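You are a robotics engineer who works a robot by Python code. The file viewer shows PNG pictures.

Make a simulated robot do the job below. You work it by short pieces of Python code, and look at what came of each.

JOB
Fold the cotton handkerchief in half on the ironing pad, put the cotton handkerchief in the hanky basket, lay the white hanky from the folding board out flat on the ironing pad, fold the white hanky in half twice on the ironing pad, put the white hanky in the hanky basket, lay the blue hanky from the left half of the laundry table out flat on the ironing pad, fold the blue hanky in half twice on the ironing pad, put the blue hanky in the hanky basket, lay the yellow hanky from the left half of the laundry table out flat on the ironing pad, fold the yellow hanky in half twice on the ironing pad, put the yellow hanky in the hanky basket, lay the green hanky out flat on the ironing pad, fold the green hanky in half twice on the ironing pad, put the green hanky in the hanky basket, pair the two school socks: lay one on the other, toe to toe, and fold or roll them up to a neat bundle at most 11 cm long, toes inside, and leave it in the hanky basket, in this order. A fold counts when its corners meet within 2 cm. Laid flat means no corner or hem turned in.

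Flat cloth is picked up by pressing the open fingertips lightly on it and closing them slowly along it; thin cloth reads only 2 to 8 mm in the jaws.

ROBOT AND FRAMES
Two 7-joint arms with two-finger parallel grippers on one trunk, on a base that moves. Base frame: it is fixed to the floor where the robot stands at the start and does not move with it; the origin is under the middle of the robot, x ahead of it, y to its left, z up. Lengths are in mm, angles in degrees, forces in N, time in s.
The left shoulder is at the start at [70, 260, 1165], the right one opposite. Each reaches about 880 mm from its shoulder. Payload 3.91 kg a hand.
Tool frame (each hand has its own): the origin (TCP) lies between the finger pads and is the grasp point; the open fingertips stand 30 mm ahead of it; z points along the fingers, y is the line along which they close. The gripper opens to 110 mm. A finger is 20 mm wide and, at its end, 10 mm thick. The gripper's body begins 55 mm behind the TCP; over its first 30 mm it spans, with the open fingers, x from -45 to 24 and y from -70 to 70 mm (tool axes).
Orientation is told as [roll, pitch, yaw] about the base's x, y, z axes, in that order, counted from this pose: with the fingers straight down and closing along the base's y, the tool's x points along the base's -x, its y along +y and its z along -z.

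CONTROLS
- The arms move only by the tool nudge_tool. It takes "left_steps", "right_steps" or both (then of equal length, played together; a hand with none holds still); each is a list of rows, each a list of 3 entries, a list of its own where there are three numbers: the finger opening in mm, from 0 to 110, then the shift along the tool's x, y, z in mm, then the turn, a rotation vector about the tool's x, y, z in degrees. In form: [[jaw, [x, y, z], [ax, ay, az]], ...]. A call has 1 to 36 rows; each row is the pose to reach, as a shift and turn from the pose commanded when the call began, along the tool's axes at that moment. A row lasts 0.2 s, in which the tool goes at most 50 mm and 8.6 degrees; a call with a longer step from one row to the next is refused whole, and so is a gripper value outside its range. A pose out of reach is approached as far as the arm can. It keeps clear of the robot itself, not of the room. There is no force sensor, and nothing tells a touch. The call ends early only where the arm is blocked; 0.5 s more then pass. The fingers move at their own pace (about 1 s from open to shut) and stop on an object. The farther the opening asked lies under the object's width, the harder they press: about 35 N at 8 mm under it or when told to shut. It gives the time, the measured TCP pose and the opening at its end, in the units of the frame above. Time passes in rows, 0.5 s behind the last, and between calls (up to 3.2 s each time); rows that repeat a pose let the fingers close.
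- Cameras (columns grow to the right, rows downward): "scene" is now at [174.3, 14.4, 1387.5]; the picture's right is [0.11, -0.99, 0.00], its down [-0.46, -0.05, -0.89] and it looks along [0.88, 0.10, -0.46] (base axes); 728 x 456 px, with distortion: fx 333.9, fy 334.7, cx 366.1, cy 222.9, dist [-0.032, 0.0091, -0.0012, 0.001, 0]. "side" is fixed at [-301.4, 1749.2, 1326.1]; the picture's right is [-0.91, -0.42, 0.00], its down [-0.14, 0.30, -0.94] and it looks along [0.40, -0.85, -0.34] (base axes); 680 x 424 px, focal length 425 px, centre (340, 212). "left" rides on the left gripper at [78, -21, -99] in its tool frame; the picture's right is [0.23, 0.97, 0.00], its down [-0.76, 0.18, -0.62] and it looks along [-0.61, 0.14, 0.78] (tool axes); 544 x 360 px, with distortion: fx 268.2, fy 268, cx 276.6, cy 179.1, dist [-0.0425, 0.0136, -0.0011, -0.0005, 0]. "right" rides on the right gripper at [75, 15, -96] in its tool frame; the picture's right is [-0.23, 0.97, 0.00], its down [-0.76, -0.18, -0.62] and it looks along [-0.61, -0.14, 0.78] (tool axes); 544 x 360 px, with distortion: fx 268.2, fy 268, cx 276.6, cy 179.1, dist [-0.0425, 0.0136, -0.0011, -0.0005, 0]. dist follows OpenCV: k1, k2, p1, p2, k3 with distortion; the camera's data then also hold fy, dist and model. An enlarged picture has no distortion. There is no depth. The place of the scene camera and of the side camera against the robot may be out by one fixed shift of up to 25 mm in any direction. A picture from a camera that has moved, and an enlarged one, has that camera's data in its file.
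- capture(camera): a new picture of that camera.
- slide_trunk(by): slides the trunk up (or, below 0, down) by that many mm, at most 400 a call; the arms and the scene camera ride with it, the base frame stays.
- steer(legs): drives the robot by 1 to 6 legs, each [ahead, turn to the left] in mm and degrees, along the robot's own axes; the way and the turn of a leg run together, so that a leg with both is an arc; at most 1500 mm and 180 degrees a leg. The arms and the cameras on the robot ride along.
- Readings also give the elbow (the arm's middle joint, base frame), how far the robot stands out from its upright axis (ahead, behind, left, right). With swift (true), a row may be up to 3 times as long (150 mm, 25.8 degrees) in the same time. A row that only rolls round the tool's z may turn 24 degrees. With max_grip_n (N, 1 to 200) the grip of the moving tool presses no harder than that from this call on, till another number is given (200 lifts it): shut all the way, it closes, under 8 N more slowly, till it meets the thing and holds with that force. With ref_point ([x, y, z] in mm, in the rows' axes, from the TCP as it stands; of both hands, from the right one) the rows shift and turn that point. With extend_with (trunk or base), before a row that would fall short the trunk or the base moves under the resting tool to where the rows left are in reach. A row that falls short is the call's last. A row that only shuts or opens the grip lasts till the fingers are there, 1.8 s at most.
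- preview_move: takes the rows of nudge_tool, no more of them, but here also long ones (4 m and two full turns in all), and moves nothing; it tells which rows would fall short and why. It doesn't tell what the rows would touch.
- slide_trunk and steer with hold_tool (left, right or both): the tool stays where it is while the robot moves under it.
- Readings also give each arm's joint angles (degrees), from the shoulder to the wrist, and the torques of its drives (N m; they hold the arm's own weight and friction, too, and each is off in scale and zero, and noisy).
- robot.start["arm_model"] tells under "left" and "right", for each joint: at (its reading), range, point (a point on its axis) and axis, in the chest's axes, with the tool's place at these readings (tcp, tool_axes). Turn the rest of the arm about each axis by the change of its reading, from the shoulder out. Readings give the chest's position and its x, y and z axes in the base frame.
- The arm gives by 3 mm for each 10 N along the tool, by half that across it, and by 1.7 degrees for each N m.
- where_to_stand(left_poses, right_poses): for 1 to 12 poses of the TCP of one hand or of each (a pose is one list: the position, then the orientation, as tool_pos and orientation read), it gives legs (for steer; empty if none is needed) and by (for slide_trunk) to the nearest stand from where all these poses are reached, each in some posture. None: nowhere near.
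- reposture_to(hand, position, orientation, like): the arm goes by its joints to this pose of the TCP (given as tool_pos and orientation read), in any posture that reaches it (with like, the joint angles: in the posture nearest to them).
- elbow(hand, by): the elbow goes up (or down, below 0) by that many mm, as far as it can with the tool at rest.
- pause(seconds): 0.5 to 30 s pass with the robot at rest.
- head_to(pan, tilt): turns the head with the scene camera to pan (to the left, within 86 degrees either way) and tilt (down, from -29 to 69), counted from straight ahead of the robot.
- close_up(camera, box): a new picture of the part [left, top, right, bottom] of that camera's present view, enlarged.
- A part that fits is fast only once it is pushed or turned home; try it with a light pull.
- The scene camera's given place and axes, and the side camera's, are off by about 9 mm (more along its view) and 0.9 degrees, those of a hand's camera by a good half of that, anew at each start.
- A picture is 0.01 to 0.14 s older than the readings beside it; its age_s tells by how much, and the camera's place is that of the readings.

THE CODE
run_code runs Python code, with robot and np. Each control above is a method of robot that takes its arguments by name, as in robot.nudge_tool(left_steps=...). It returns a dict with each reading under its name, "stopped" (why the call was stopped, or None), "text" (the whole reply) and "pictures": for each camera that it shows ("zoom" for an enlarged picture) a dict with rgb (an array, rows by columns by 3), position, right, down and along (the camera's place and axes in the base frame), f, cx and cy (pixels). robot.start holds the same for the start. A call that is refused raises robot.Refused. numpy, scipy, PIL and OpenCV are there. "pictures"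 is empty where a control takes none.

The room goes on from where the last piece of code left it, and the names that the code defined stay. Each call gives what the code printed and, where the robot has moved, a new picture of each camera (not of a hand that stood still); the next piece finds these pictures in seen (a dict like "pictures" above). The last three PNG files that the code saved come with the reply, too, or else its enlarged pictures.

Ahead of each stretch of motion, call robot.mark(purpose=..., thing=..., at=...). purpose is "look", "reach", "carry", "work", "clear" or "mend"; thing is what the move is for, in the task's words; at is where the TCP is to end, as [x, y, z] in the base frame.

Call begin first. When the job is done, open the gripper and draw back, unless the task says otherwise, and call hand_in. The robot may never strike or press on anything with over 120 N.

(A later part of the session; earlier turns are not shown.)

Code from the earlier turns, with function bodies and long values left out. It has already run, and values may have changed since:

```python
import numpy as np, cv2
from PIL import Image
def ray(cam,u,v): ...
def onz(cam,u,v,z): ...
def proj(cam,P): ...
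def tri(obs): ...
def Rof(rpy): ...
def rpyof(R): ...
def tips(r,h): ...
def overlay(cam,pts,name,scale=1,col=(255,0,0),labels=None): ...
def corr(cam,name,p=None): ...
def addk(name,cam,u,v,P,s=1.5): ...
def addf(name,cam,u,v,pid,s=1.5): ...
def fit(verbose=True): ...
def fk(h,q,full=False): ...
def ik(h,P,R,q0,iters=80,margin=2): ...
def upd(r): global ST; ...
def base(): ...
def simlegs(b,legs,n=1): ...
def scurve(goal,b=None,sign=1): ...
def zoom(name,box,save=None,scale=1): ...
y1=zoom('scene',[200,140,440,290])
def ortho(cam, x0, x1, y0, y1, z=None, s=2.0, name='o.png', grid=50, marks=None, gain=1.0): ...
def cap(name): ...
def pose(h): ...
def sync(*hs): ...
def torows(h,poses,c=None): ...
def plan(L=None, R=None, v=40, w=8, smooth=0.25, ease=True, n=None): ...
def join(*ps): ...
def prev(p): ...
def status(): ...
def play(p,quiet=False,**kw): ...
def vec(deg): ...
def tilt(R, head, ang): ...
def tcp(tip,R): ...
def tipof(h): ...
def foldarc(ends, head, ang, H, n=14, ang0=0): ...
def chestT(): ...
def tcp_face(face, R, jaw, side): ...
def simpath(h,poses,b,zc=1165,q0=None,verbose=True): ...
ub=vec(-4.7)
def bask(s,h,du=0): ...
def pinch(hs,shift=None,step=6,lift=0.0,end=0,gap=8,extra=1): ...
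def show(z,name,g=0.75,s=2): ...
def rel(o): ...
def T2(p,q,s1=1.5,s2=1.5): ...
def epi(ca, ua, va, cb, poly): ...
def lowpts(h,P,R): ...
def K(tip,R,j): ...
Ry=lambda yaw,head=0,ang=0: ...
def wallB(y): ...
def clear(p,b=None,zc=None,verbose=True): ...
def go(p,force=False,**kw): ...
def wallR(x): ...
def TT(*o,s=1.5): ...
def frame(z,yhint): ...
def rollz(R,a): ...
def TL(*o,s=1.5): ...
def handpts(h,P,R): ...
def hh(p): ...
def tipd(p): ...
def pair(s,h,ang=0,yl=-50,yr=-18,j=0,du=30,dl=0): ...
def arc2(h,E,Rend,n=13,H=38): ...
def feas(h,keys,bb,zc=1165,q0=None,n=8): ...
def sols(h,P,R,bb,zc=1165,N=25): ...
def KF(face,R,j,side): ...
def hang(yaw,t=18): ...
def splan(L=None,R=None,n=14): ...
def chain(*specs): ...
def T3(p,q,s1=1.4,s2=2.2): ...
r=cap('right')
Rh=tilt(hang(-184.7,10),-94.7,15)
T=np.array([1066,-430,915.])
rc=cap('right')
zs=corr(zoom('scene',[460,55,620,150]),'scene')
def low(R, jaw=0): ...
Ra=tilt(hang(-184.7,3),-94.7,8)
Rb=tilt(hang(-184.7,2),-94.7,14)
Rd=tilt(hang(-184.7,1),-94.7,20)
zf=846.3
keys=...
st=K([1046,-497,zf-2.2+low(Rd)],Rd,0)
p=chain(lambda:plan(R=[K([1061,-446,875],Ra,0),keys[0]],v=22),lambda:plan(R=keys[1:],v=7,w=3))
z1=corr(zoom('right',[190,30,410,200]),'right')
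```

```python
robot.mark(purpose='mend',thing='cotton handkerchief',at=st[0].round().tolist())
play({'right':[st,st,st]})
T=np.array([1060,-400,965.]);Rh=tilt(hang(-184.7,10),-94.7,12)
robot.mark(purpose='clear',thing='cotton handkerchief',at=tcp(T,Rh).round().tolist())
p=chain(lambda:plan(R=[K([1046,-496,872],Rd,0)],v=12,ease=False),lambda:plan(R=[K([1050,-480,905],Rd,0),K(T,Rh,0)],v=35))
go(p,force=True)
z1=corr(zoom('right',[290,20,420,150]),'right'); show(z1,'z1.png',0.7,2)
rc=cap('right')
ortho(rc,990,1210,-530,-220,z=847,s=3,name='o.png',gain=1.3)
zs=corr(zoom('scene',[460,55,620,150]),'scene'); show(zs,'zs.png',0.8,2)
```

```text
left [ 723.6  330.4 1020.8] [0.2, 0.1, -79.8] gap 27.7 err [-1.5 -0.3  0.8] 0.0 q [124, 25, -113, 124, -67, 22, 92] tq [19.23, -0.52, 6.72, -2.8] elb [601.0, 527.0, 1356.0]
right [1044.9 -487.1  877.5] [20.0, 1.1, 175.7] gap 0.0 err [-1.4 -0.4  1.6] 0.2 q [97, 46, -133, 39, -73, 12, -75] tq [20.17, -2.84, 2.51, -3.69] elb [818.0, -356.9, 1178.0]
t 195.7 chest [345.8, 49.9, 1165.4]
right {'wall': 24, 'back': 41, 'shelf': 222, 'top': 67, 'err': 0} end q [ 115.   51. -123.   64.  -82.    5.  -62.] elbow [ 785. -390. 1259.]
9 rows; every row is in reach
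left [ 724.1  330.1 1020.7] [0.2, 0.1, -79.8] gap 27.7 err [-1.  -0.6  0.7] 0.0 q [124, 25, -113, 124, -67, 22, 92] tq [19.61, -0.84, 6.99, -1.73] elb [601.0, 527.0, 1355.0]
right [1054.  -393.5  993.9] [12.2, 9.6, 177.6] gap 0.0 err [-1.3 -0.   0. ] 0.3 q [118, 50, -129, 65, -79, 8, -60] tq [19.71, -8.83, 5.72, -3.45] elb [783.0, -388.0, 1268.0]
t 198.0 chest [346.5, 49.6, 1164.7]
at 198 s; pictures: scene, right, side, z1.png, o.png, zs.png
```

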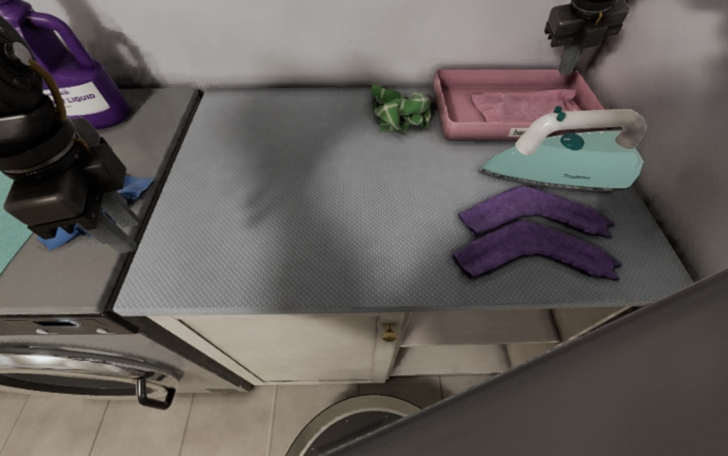

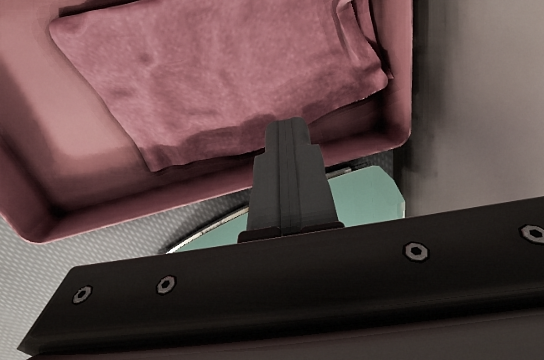

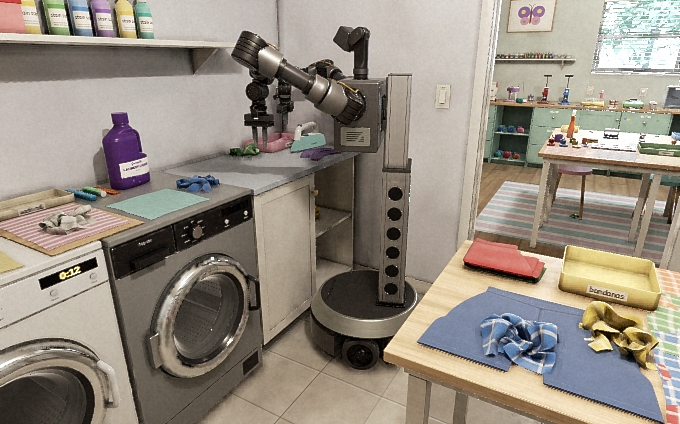

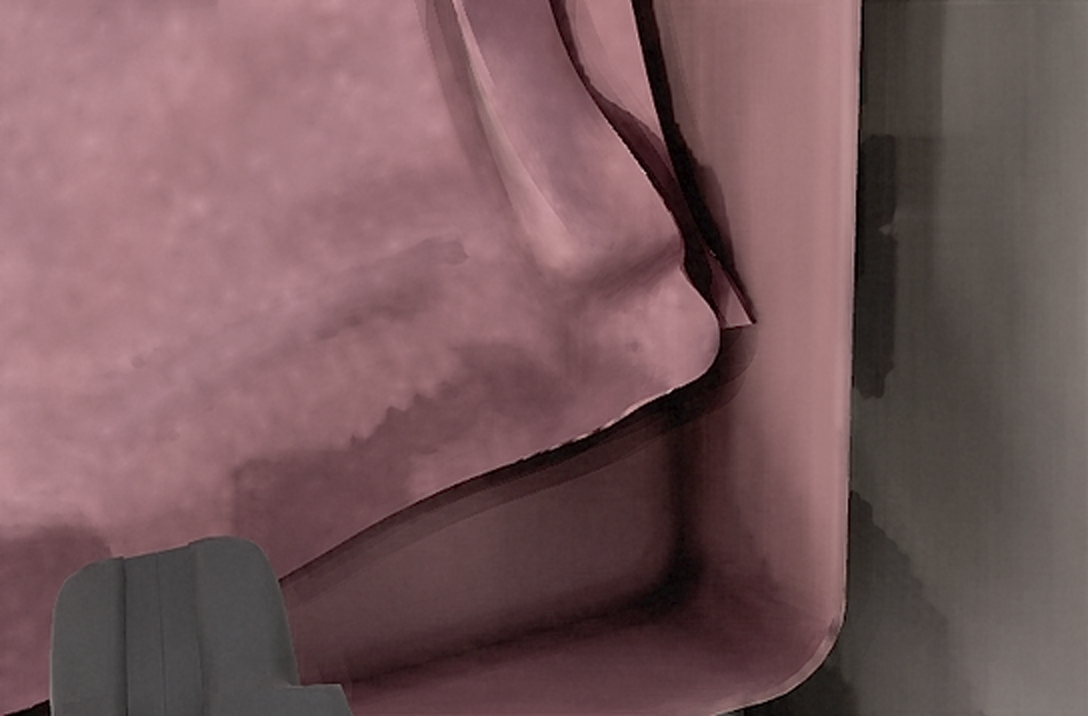

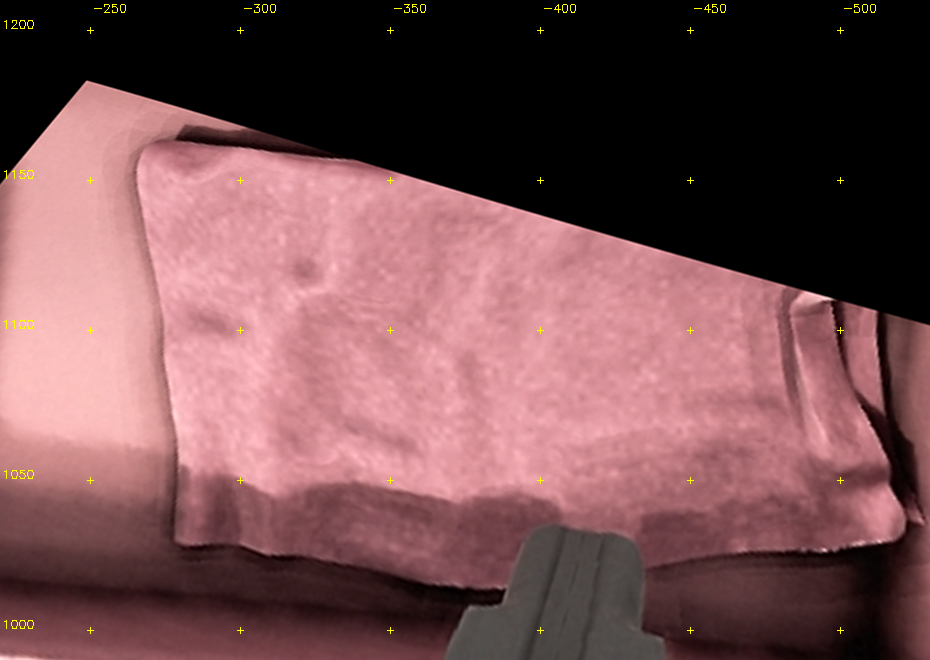

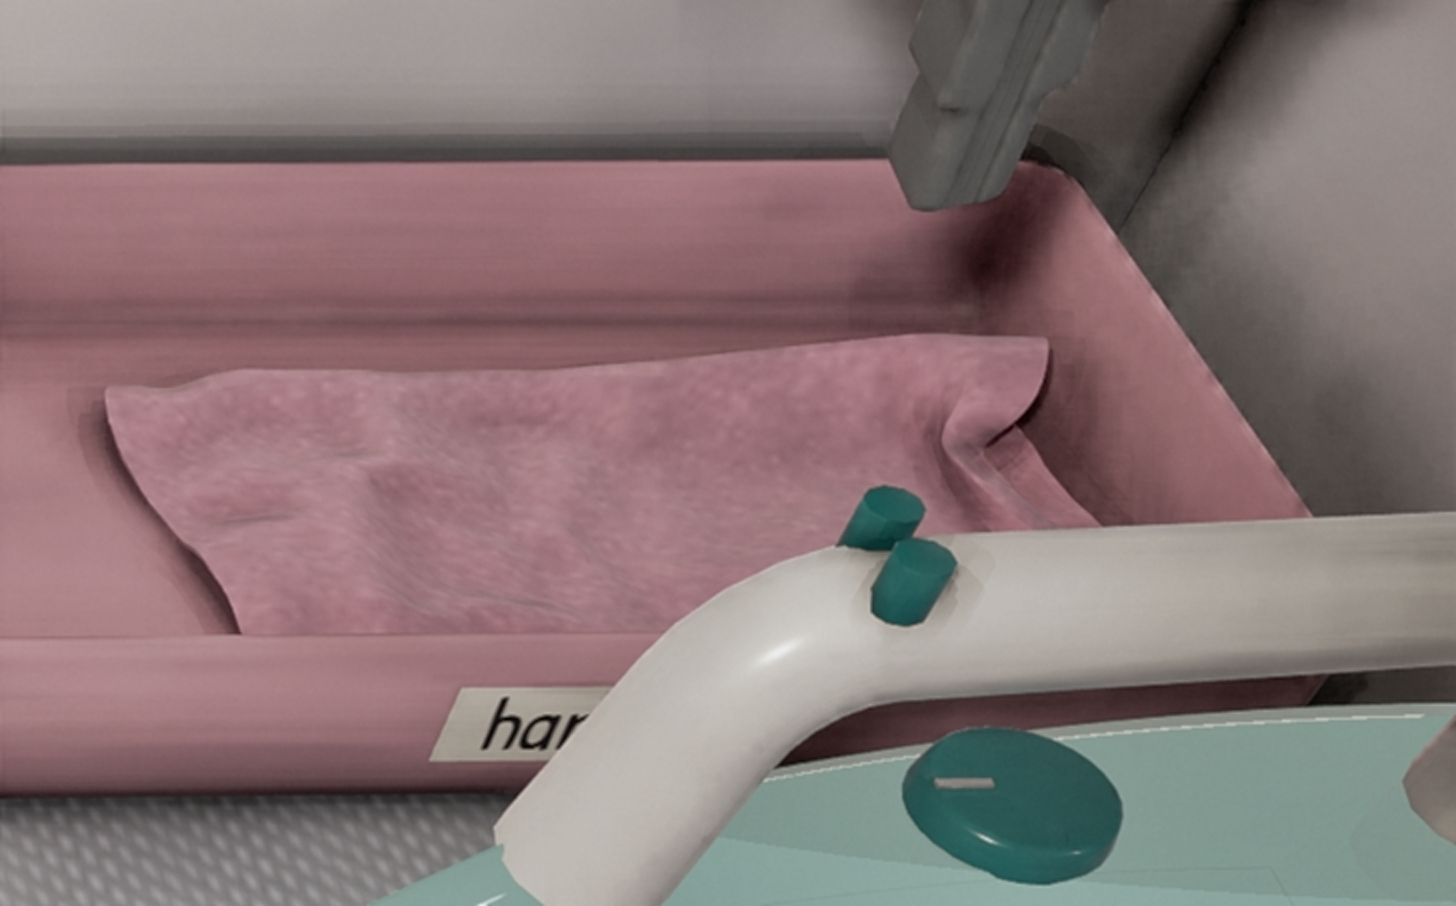

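```python
z2=corr(zoom('right',[100,110,220,190]),'right'); show(z2,'z2.png',0.7,2)
zw=corr(zoom('side',[20,190,130,250]),'side'); show(zw,'zw.png',1.0,2)
print([j['range'] for j in robot.start['arm_model']['left']['joints']] if 'joints' in robot.start['arm_model']['left'] else robot.start['arm_model']['left'])
```

```text
{'at': [135.97, 22.44, -129.36, 77.52, -83.67, 44.26, 132.49], 'range': [[-66.0, 170.0], [-23.0, 147.0], [-147.0, 147.0], [2.0, 144.0], [-84.0, 84.0], [-115.0, 115.0], [-172.0, 172.0]], 'point': [[69.8, 187.7, 0.1], [69.8, 260.1, 0.1], [142.7, 303.4, 75.6], [333.4, 382.3, 244.5], [530.4, 255.9, 247.7], [567.0, 295.8, 192.2], [567.0, 295.9, 137.2]], 'axis': [[0.0, -1.0, -0.0001], [-0.7191, 0.0, 0.695], [-0.6423, -0.3816, -0.6646], [0.3877, 0.5862, -0.7113], [-0.4843, -0.5271, -0.6983], [-0.7367, 0.6762, 0.0006], [0.0, -0.0009, 1.0]], 'slides': [False, False, False, False, False, False, False], 'tcp': [567.0, 296.0, 2.2], 'tool_axes': [[-1.0, 0.0009, 0.0], [0.0009, 1.0, 0.0009], [0.0, 0.0009, -1.0]]}
at 198 s; pictures: z2.png, zw.png
```

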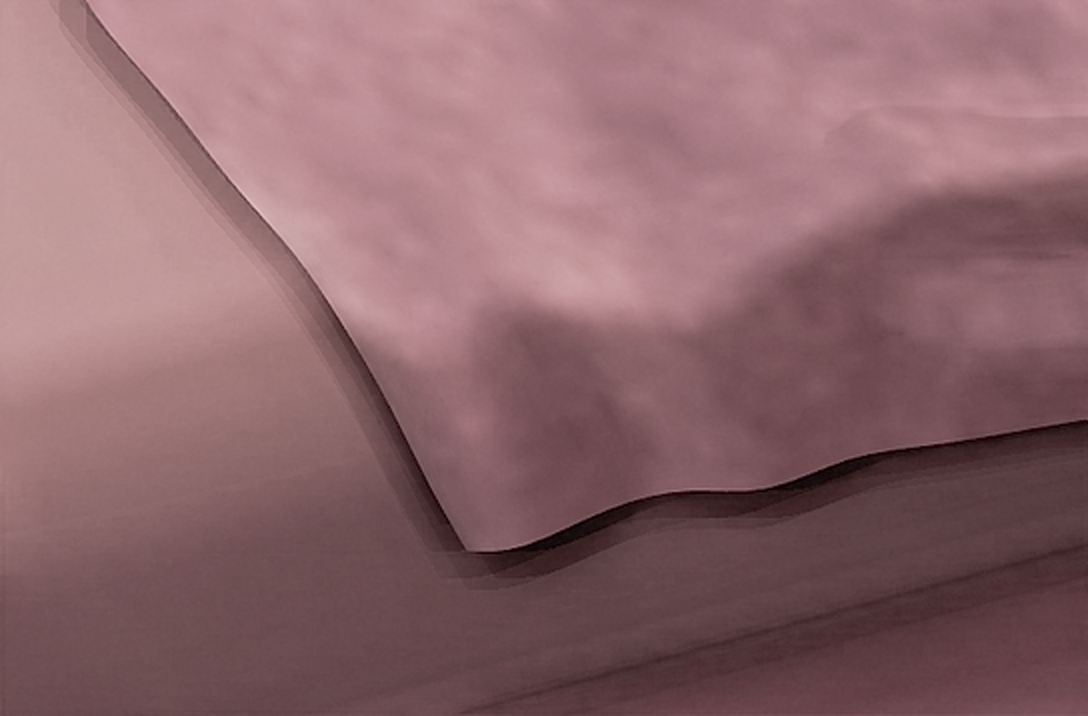

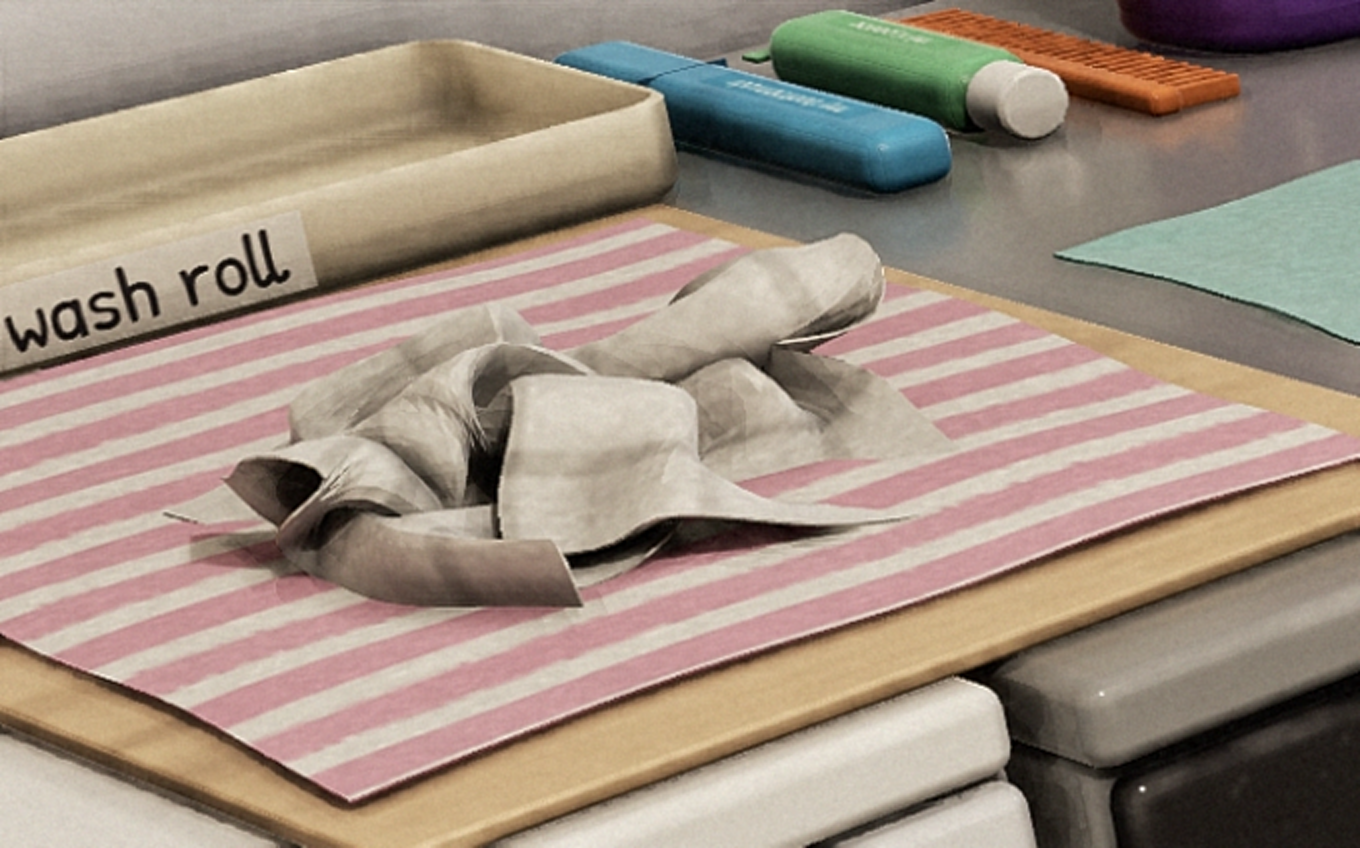

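```python
Rv=tilt(Ry(-112),-112,28)
Rv=tilt(Rv,0,8)
T=np.array([1075,-205,918.])
robot.mark(purpose='clear',thing='cotton handkerchief',at=tcp(T,Rv).round().tolist())
p=plan(R=[K(T,Rv,0)],v=40)
go(p)
rc=cap('right');uv=proj(rc,np.array([[1040,-278,846.]]))[0];print(uv,rc['position'])
z2=corr(zoom('right',[uv[0]-60,uv[1]-40,uv[0]+60,uv[1]+40]),'right'); show(z2,'z2.png',0.6,2)
```

```text
right {'wall': 92, 'back': 47, 'shelf': 127, 'top': 131, 'err': 2} end q [ 103.   11. -147.   40.  -84.   31. -120.] elbow [ 854. -140. 1221.]
11 rows; every row is in reach
left [ 723.9  330.  1020.8] [0.2, 0.1, -79.8] gap 27.7 err [-1.2 -0.7  0.8] 0.0 q [124, 25, -113, 124, -67, 22, 92] tq [19.5, 0.22, 6.32, -2.47] elb [601.0, 527.0, 1355.0]
right [1074.2 -193.   945. ] [8.3, -24.3, -115.5] gap 0.0 err [-2.3 -1.1  0. ] 0.5 q [103, 11, -147, 41, -83, 32, -120] tq [27.12, -0.93, 1.31, -5.13] elb [853.0, -142.0, 1223.0]
t 200.7 chest [346.2, 49.5, 1164.7]
[278.24723611 125.2913847 ] [1114.1087515  -100.9247743  1000.60786202]
at 201 s; pictures: scene, right, side, z2.png
```

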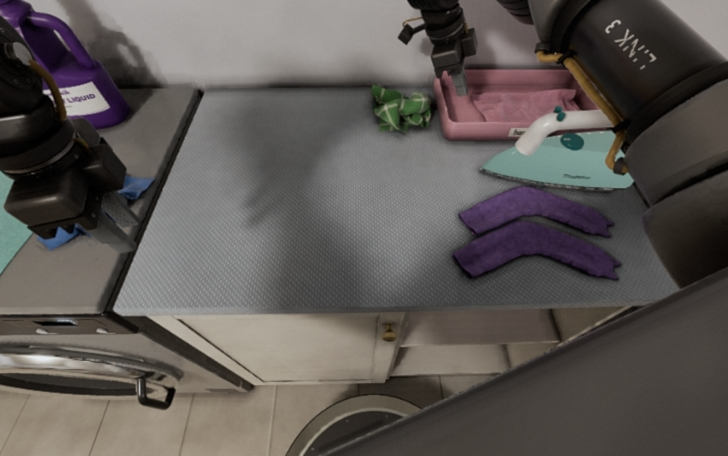

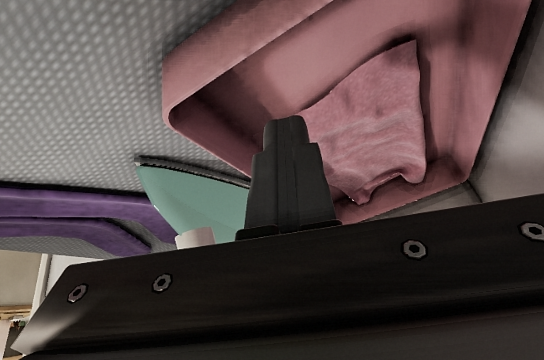

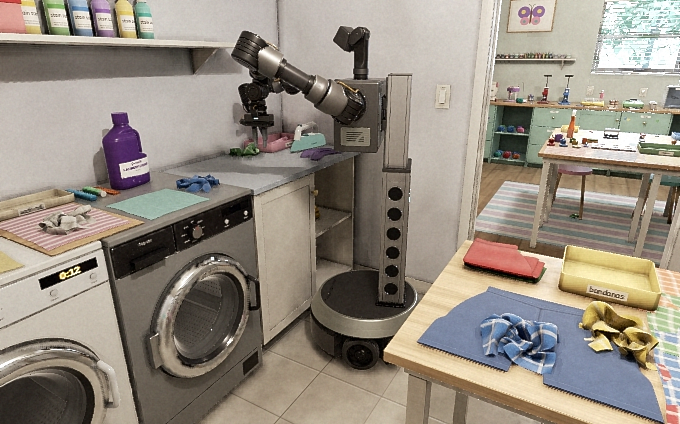

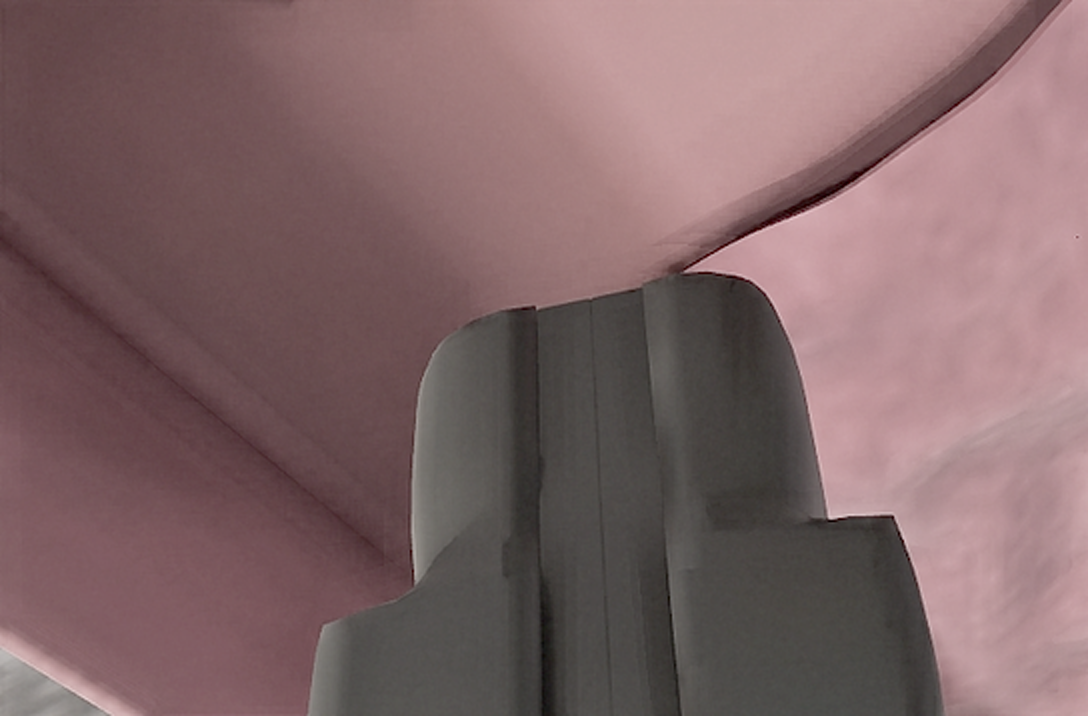

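```python
def predcam(h,P,R):
    c=cap(h);P0,R0=pose(h);M=R@R0.T;d=dict(c)
    d['position']=P+M@(np.array(c['position'])-P0)
    for k in('right','down','along'): d[k]=M@np.array(c[k])
    return d
T=np.array([1022,-205,922.]);Rv2=tilt(tilt(Ry(-118),-118,30),0,8)
pc=predcam('right',tcp(T,Rv2),Rv2);print(proj(pc,np.array([[1028,-279,846.],[1050,-279,846]])),pc['position'])
robot.mark(purpose='clear',thing='cotton handkerchief',at=tcp(T,Rv2).round().tolist())
p=plan(R=[K(T,Rv2,60)],v=30)
go(p)
rc=cap('right');uv=proj(rc,np.array([[1040,-278,846.]]))[0];print(uv,rc['position'])
z2=corr(zoom('right',[uv[0]-45,uv[1]-30,uv[0]+45,uv[1]+30]),'right'); show(z2,'z2.png',0.5,2)
```

```text
[[322.92997316  90.37139234]
 [345.67588376  73.96833003]] [1076.42981675 -103.51431466 1001.31856816]
right {'wall': 286, 'back': 74, 'shelf': 124, 'top': 132, 'err': 1} end q [ 109.   16. -144.   62.  -84.   28. -103.] elbow [ 848. -175. 1262.]
5 rows; every row is in reach
left [ 723.8  330.2 1020.7] [0.2, 0.1, -79.8] gap 27.7 err [-1.3 -0.5  0.7] 0.0 q [124, 25, -113, 123, -67, 22, 92] tq [19.66, -1.44, 6.16, -2.66] elb [601.0, 527.0, 1355.0]
right [1024.1 -192.1  948.9] [7.9, -26.0, -121.7] gap 60.1 err [-1.3 -0.3  0.2] 0.0 q [109, 16, -142, 62, -85, 27, -103] tq [25.13, -2.17, 2.53, -4.95] elb [848.0, -179.0, 1261.0]
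t 202.0 chest [346.2, 49.6, 1164.7]
[334.77785539  79.92895695] [1075.43225523 -103.65837213 1002.01118624]
at 202 s; pictures: scene, right, side, z2.png
```

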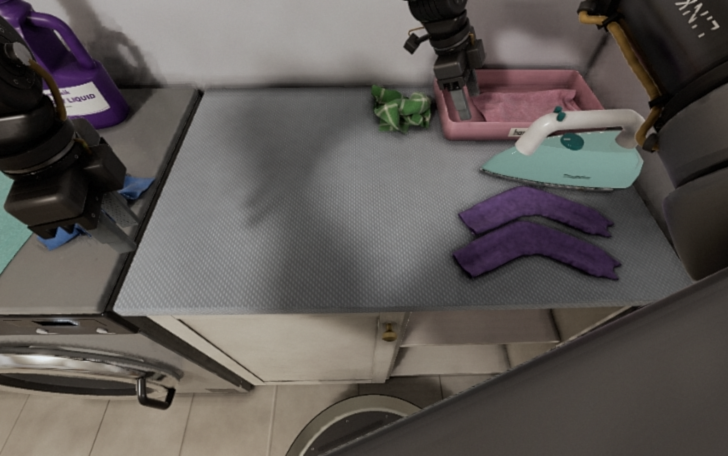

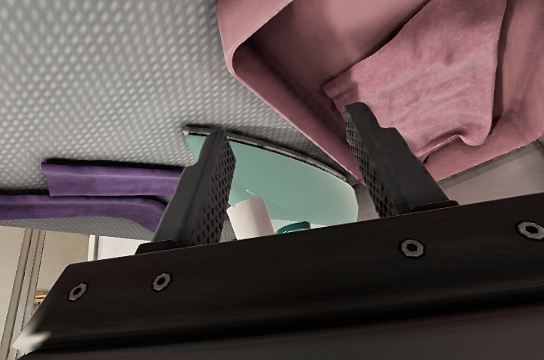

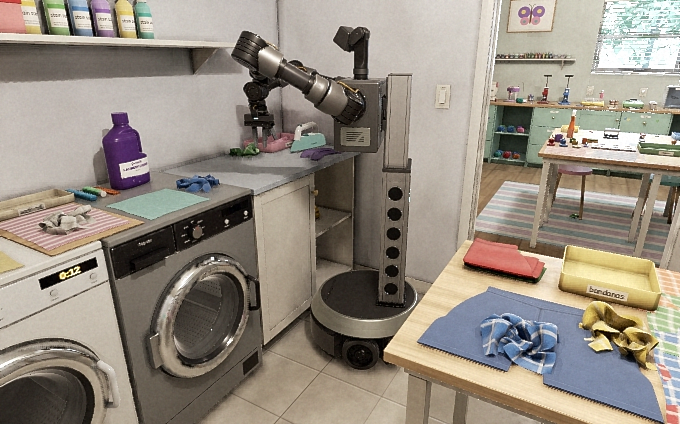

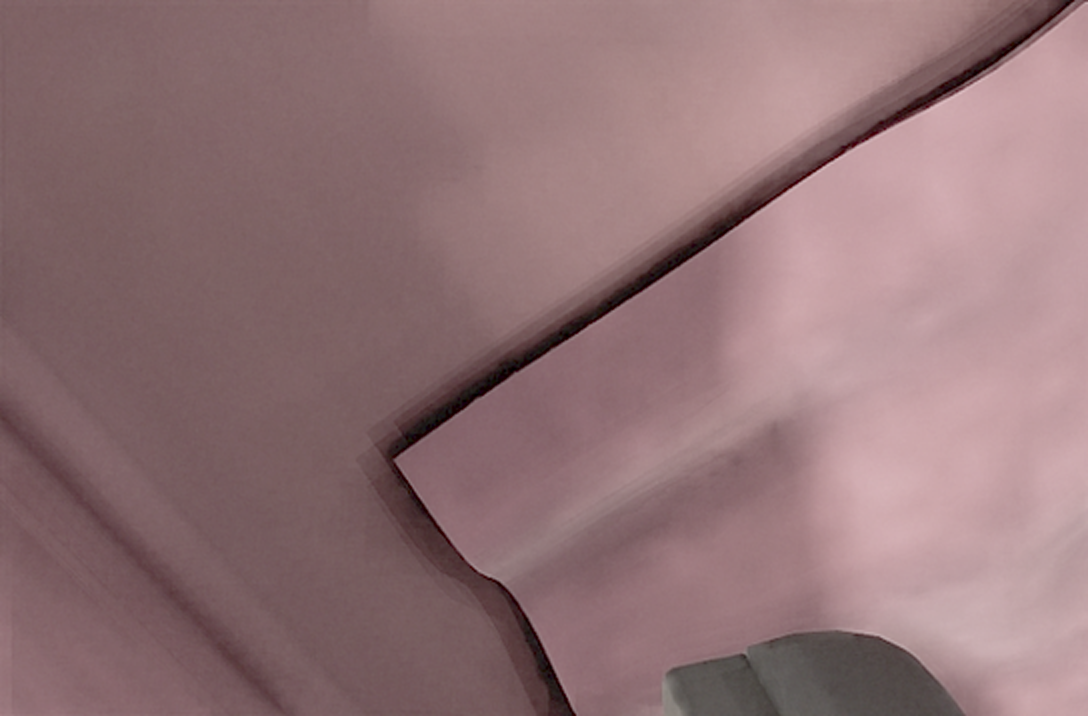

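```python
ims=[corr(zoom('right',[uv[0]-20,uv[1]-22,uv[0]+25,uv[1]+12]),'right') for _ in range(6)]
a=np.mean([i['rgb'].astype(float) for i in ims],0)
b=np.clip((a/70.)**0.6,0,1)*255
Image.fromarray(cv2.resize(b.astype(np.uint8),None,fx=2,fy=2,interpolation=cv2.INTER_CUBIC)).save('e.png')
for nm,(u,v) in dict(corner=(393,458),lowvis=(850,150)).items(): print(nm,[onz(z2,u/2,v/2,z).round(1).tolist() for z in (845,847,849)])
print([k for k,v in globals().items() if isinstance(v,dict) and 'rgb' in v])
ortho(rc,990,1210,-400,-220,z=846,s=4,name='o.png',gain=1.3)
```

```text
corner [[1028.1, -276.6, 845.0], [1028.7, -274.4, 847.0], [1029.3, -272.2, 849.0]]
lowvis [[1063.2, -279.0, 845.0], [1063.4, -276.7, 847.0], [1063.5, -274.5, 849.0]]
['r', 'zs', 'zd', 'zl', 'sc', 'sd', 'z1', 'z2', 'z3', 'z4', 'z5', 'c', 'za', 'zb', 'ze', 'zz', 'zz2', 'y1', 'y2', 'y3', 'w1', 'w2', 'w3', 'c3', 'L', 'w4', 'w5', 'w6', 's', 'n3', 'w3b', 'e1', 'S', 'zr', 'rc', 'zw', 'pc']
at 202 s; pictures: e.png, o.png
```

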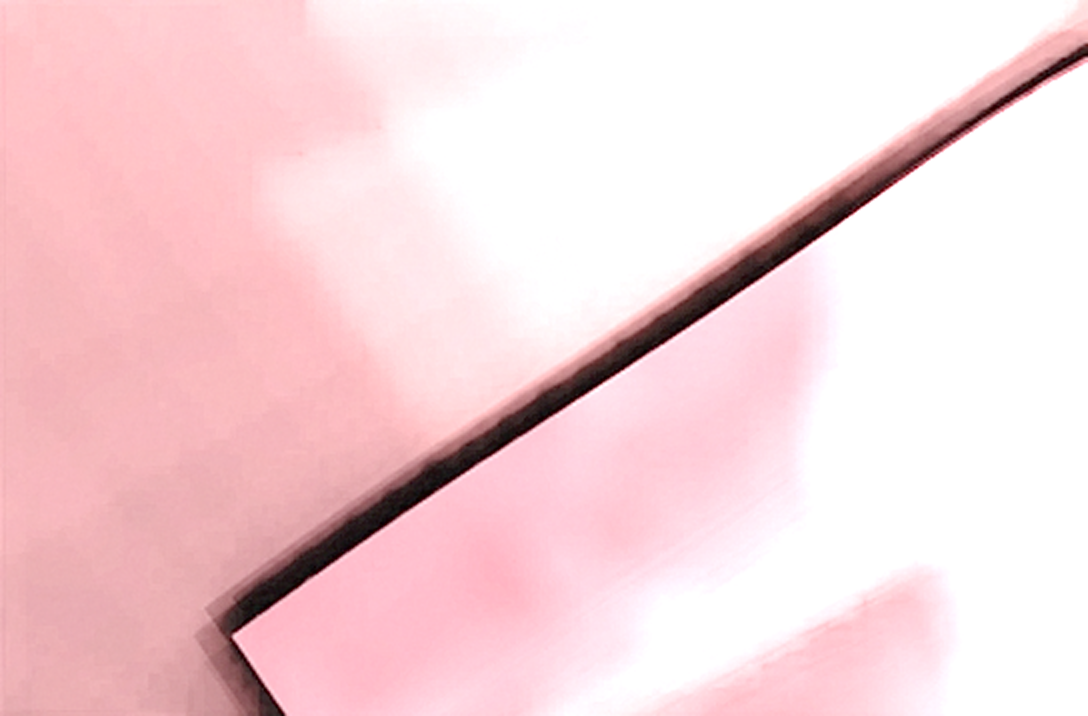

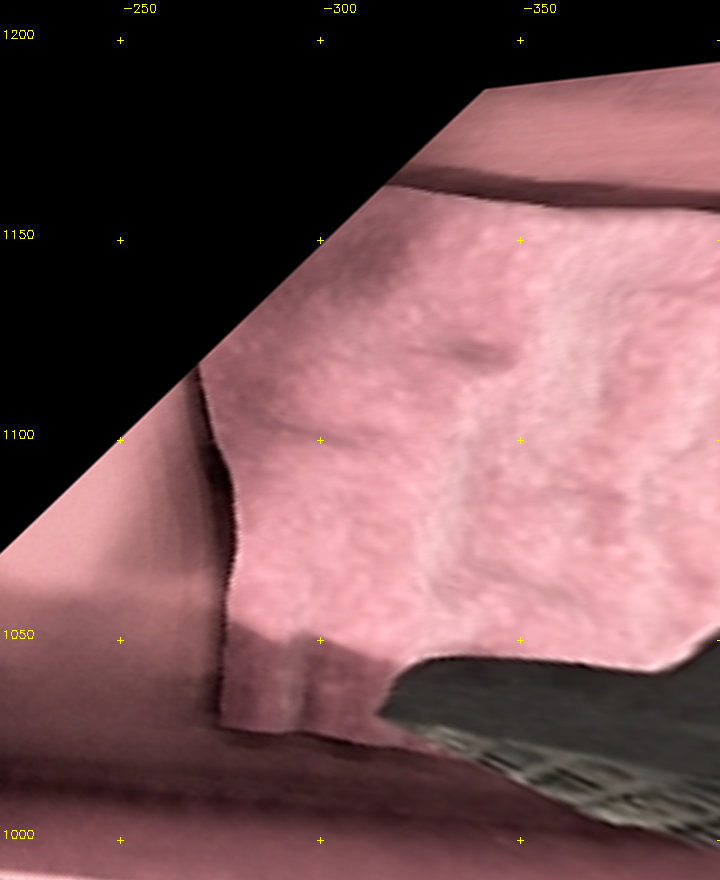

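```python
names=['zd','zl','sc','sd','z3','z4','z5','c','za','zb','ze','zz','zz2','y1','y2','y3','w1','w2','w3','c3','L','w4','w5','w6','n3','w3b','e1','S']
th=[]
for n_ in names:
    im=cv2.resize(globals()[n_]['rgb'],(272,180));im=np.clip((im/255.)**0.7*255,0,255).astype(np.uint8).copy();cv2.putText(im,n_,(3,16),0,0.6,(255,255,0),2);th.append(im)
while len(th)%5: th.append(np.zeros_like(th[0]))
Image.fromarray(np.vstack([np.hstack(th[i:i+5]) for i in range(0,len(th),5)])).save('t.png')
s0=corr(robot.start['pictures']['scene'],'scene')
ortho(s0,650,1150,-100,420,z=841,s=2,name='o.png',gain=1.2);
```

```text
at 202 s; pictures: t.png, o.png
```

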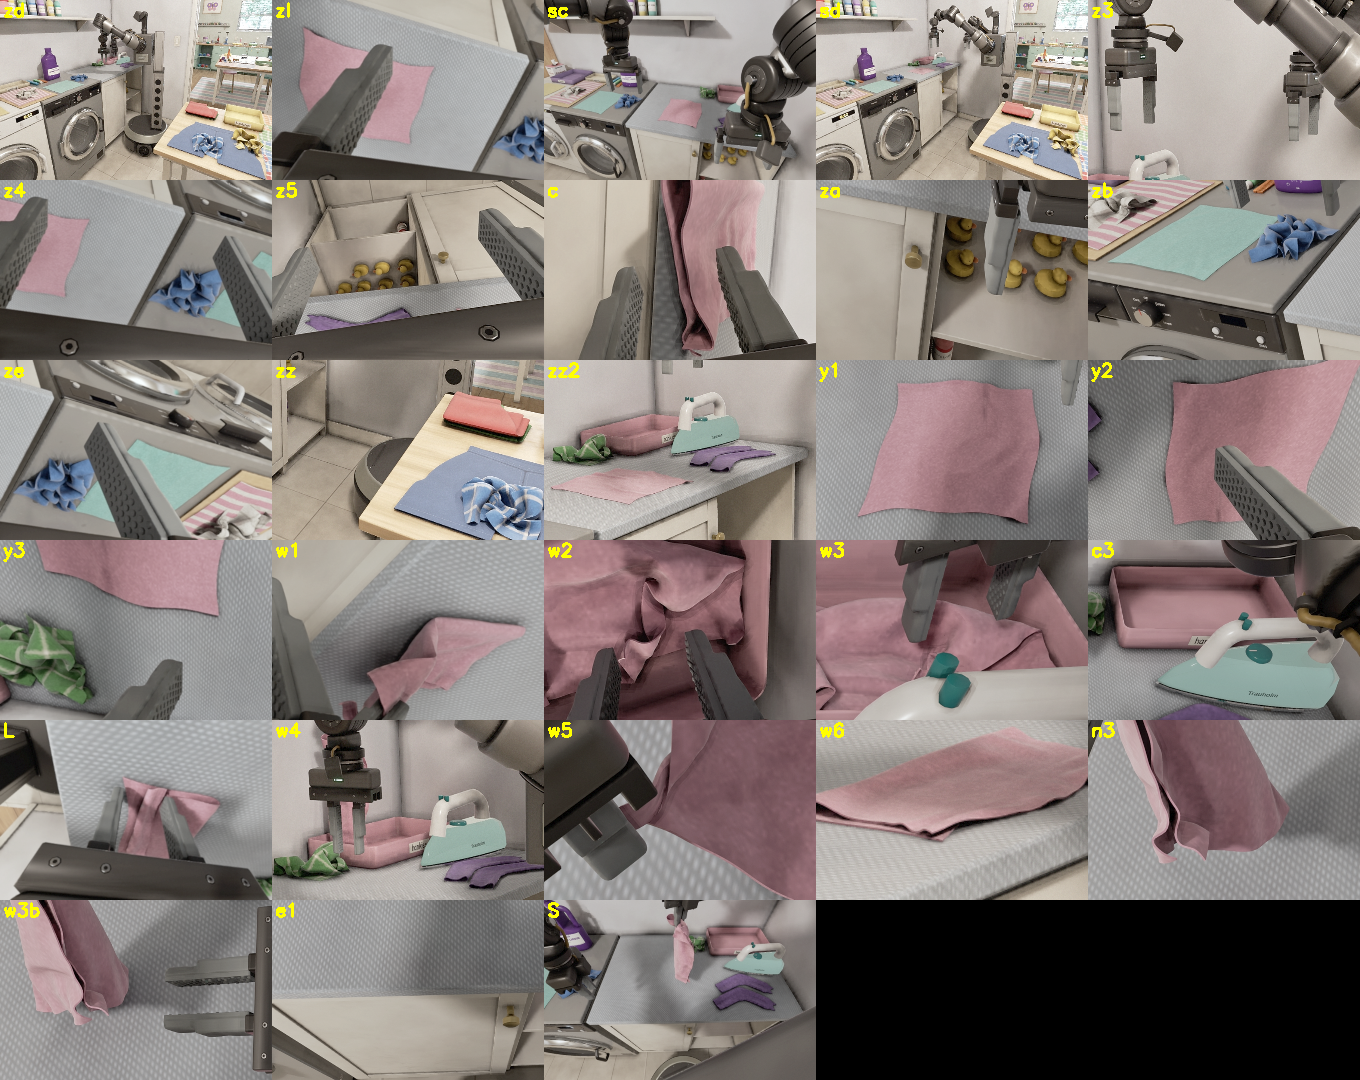

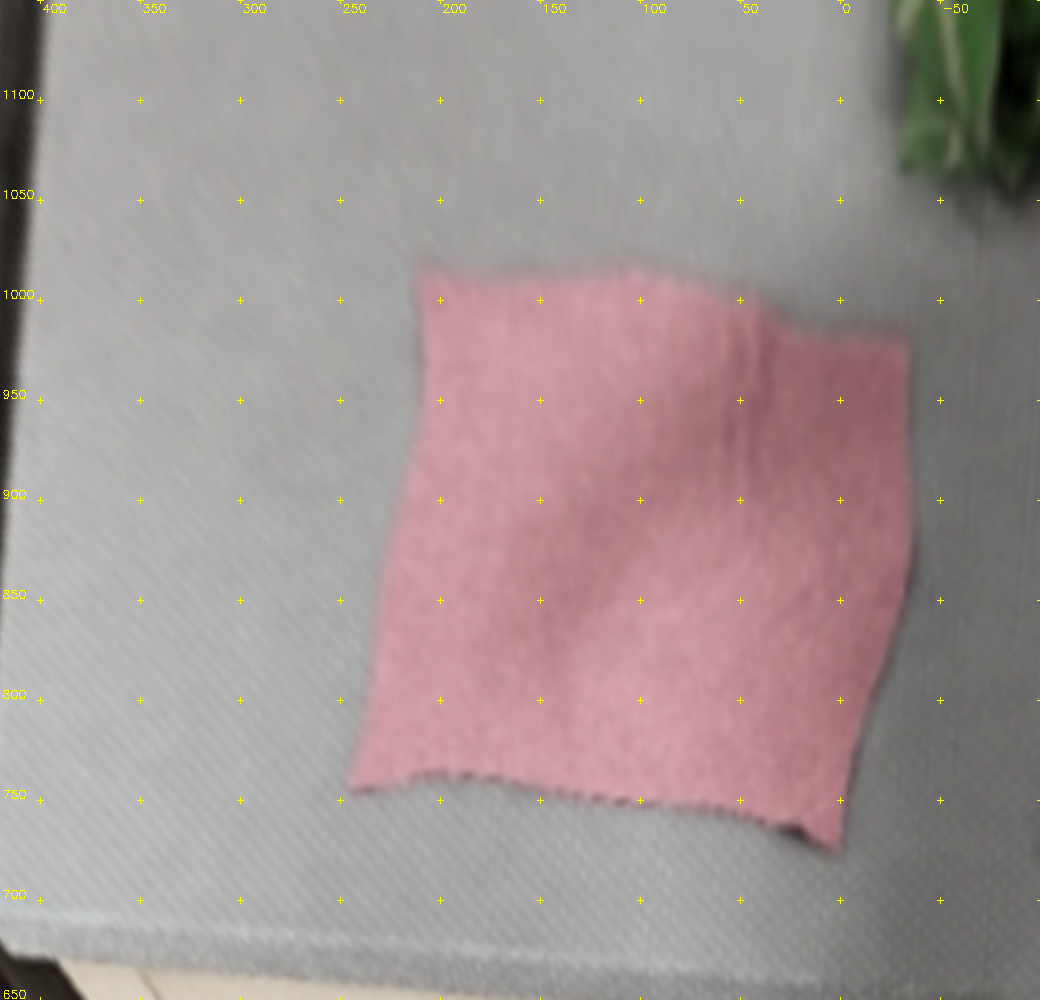

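```python
def quad(cam,z=841.5,mask=None):
    im=cam['rgb'].astype(int);m=((im[...,0]-im[...,1])>25).astype(np.uint8) if mask is None else mask
    cs,_=cv2.findContours(m,cv2.RETR_EXTERNAL,cv2.CHAIN_APPROX_NONE);c_=max(cs,key=cv2.contourArea)[:,0]
    P=np.array([onz(cam,u,v,z) for u,v in c_])[:,:2];ctr=P.mean(0);out=[]
    for d in[(1,1),(1,-1),(-1,-1),(-1,1)]: out.append(P[np.argmax((P-ctr)@np.array(d))])
    return np.array(out),cv2.contourArea(P.astype(np.float32))
Q,A_=quad(y1);print(Q,np.linalg.norm(Q-np.roll(Q,-1,0),axis=1),A_**.5,y1['position'])
print(onz(zs,107/2,392/2,850),onz(zs,112/2,432/2,845))
```

```text
[[1023.80329507  190.22633267]
 [ 985.94265663  -55.31721154]
 [ 736.08076315  -16.11817368]
 [ 768.66912705  229.6839608 ]] [248.44528583 252.91803096 247.95300115 258.16728707] 249.54948435546982 [ 499.4   38.7 1334.2]
[1165.61892161 -269.44578613  850.        ] [1154.82220387 -269.00563744  845.        ]
at 202 s; pictures: none, as the robot has not moved
```

```python
ortho(r,990,1180,-530,-230,z=846,s=4,name='o.png',gain=2.0)
im=r['rgb'][140:230,20:220];Image.fromarray(cv2.resize(np.clip((im/160.)**0.6*255,0,255).astype(np.uint8),None,fx=6,fy=6,interpolation=cv2.INTER_CUBIC)).save('e.png')
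for yaw,fw,ln in[(-125,20,10),(-130,20,0),(-140,22,5),(-150,22,0),(-120,25,10)]:
    R_=tilt(tilt(Ry(yaw),-95,ln),-4.7,fw);z_=845.6+low(R_)
    p=plan(R=[K([1120,-285,z_+50],R_,0),K([1135,-290,z_],R_,0),K([1149,-291,z_],R_,0)],v=25)
    print(yaw,fw,ln,end=' ');clear(p);print(proj(predcam('right',*p['right'][-1][:2]),np.array([[1035,-277,846.]])))
```

```text
-125 20 10 right {'wall': 155, 'back': 24, 'shelf': 125, 'top': 57, 'err': 0} end q [ 102.   35. -138.   58.  -53.    8.  -99.] elbow [ 841. -293. 1210.]
[[153.04613977 279.09254445]]
-130 20 0 right {'wall': 114, 'back': 25, 'shelf': 126, 'top': 58, 'err': 0} end q [ 102.   41. -133.   59.  -48.   11. -100.] elbow [ 828. -332. 1206.]
[[158.17061123 280.16422062]]
-140 22 5 right {'wall': 123, 'back': 21, 'shelf': 125, 'top': 54, 'err': 0} end q [ 102.   40. -133.   62.  -50.    5.  -87.] elbow [ 831. -324. 1208.]
[[191.16742377 296.56705616]]
-150 22 0 right {'wall': 102, 'back': 16, 'shelf': 125, 'top': 57, 'err': 0} end q [ 101.   43. -129.   62.  -49.    7.  -81.] elbow [ 823. -344. 1202.]
[[214.78559023 302.18325361]]
-120 25 10 right {'wall': 140, 'back': 32, 'shelf': 125, 'top': 49, 'err': 0} end q [ 104.   37. -138.   65.  -49.   -0. -100.] elbow [ 835. -311. 1217.]
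[[138.41827843 285.276019  ]]
at 202 s; pictures: o.png, e.png
```

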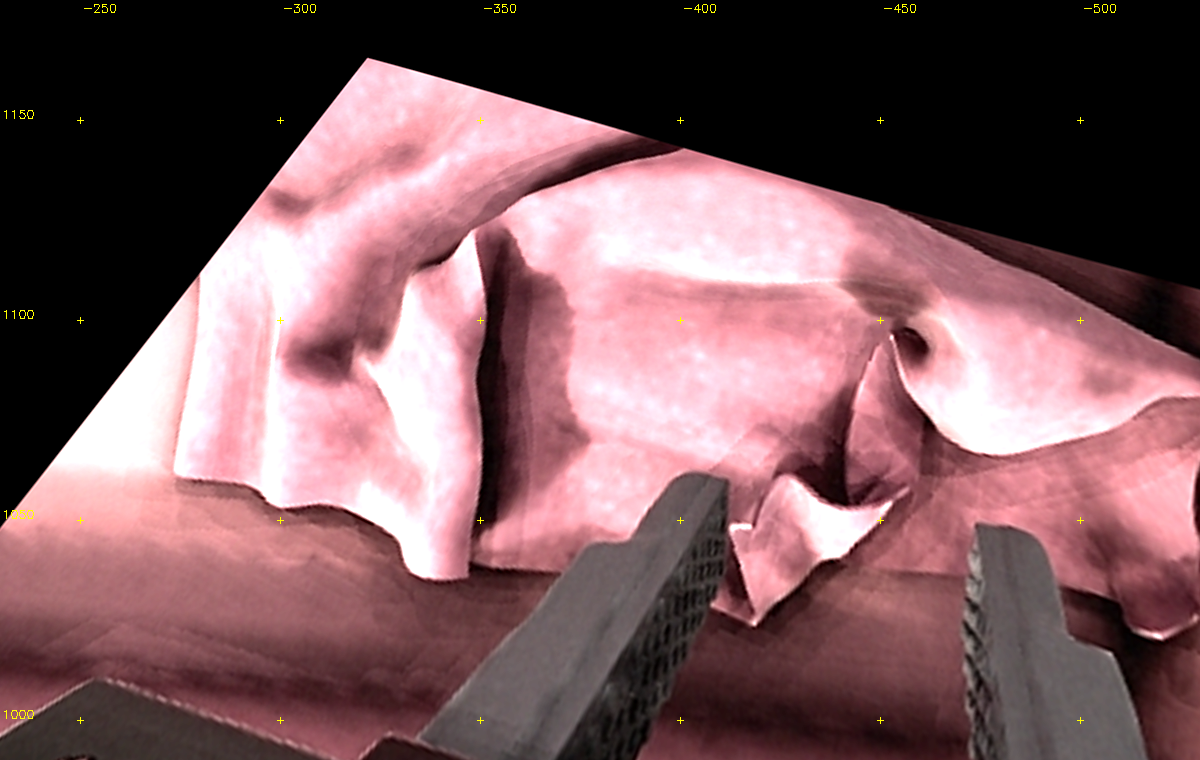

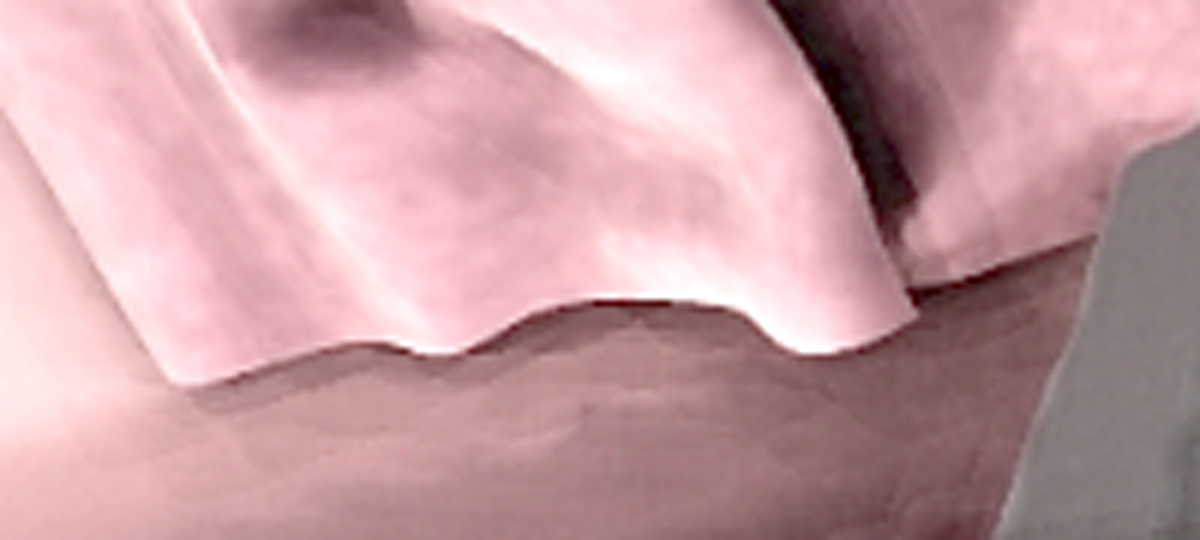

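```python
R_=tilt(Ry(-94.7),-4.7,20);z_=845.6+low(R_)-0.6
a=np.array([1135,-291,z_]);b=a+ub*20
p=chain(lambda:plan(R=[K([1105,-262,905],R_,0),K(a+[-3,2,14],R_,0),K(a,R_,0)],v=30),lambda:plan(R=[K(b,R_,0)],v=5),lambda:{'right':[K(b,R_,0)]})
robot.mark(purpose='mend',thing='cotton handkerchief',at=tcp(b,R_).round().tolist())
go(p)
zs=corr(zoom('scene',[460,55,620,150]),'scene'); show(zs,'zs.png',0.8,2)
```

```text
right {'wall': 119, 'back': 20, 'shelf': 124, 'top': 60, 'err': 0} end q [ 103.   39. -140.   58.  -43.   15. -132.] elbow [ 832. -321. 1211.]
16 rows; every row is in reach
left [ 723.4  330.3 1020.8] [0.2, 0.1, -79.8] gap 27.7 err [-1.7 -0.4  0.8] 0.0 q [124, 25, -113, 124, -67, 22, 92] tq [20.46, -0.86, 6.51, -2.1] elb [601.0, 527.0, 1356.0]
right [1142.8 -291.8  878.1] [20.0, 0.0, -94.7] gap 0.7 err [-1.9 -0.   1.5] 0.0 q [99, 42, -127, 56, -51, 10, -139] tq [21.84, -3.03, 4.24, -3.96] elb [829.0, -331.0, 1196.0]
t 205.4 chest [345.7, 49.8, 1165.4]
at 205 s; pictures: scene, right, side, zs.png
```

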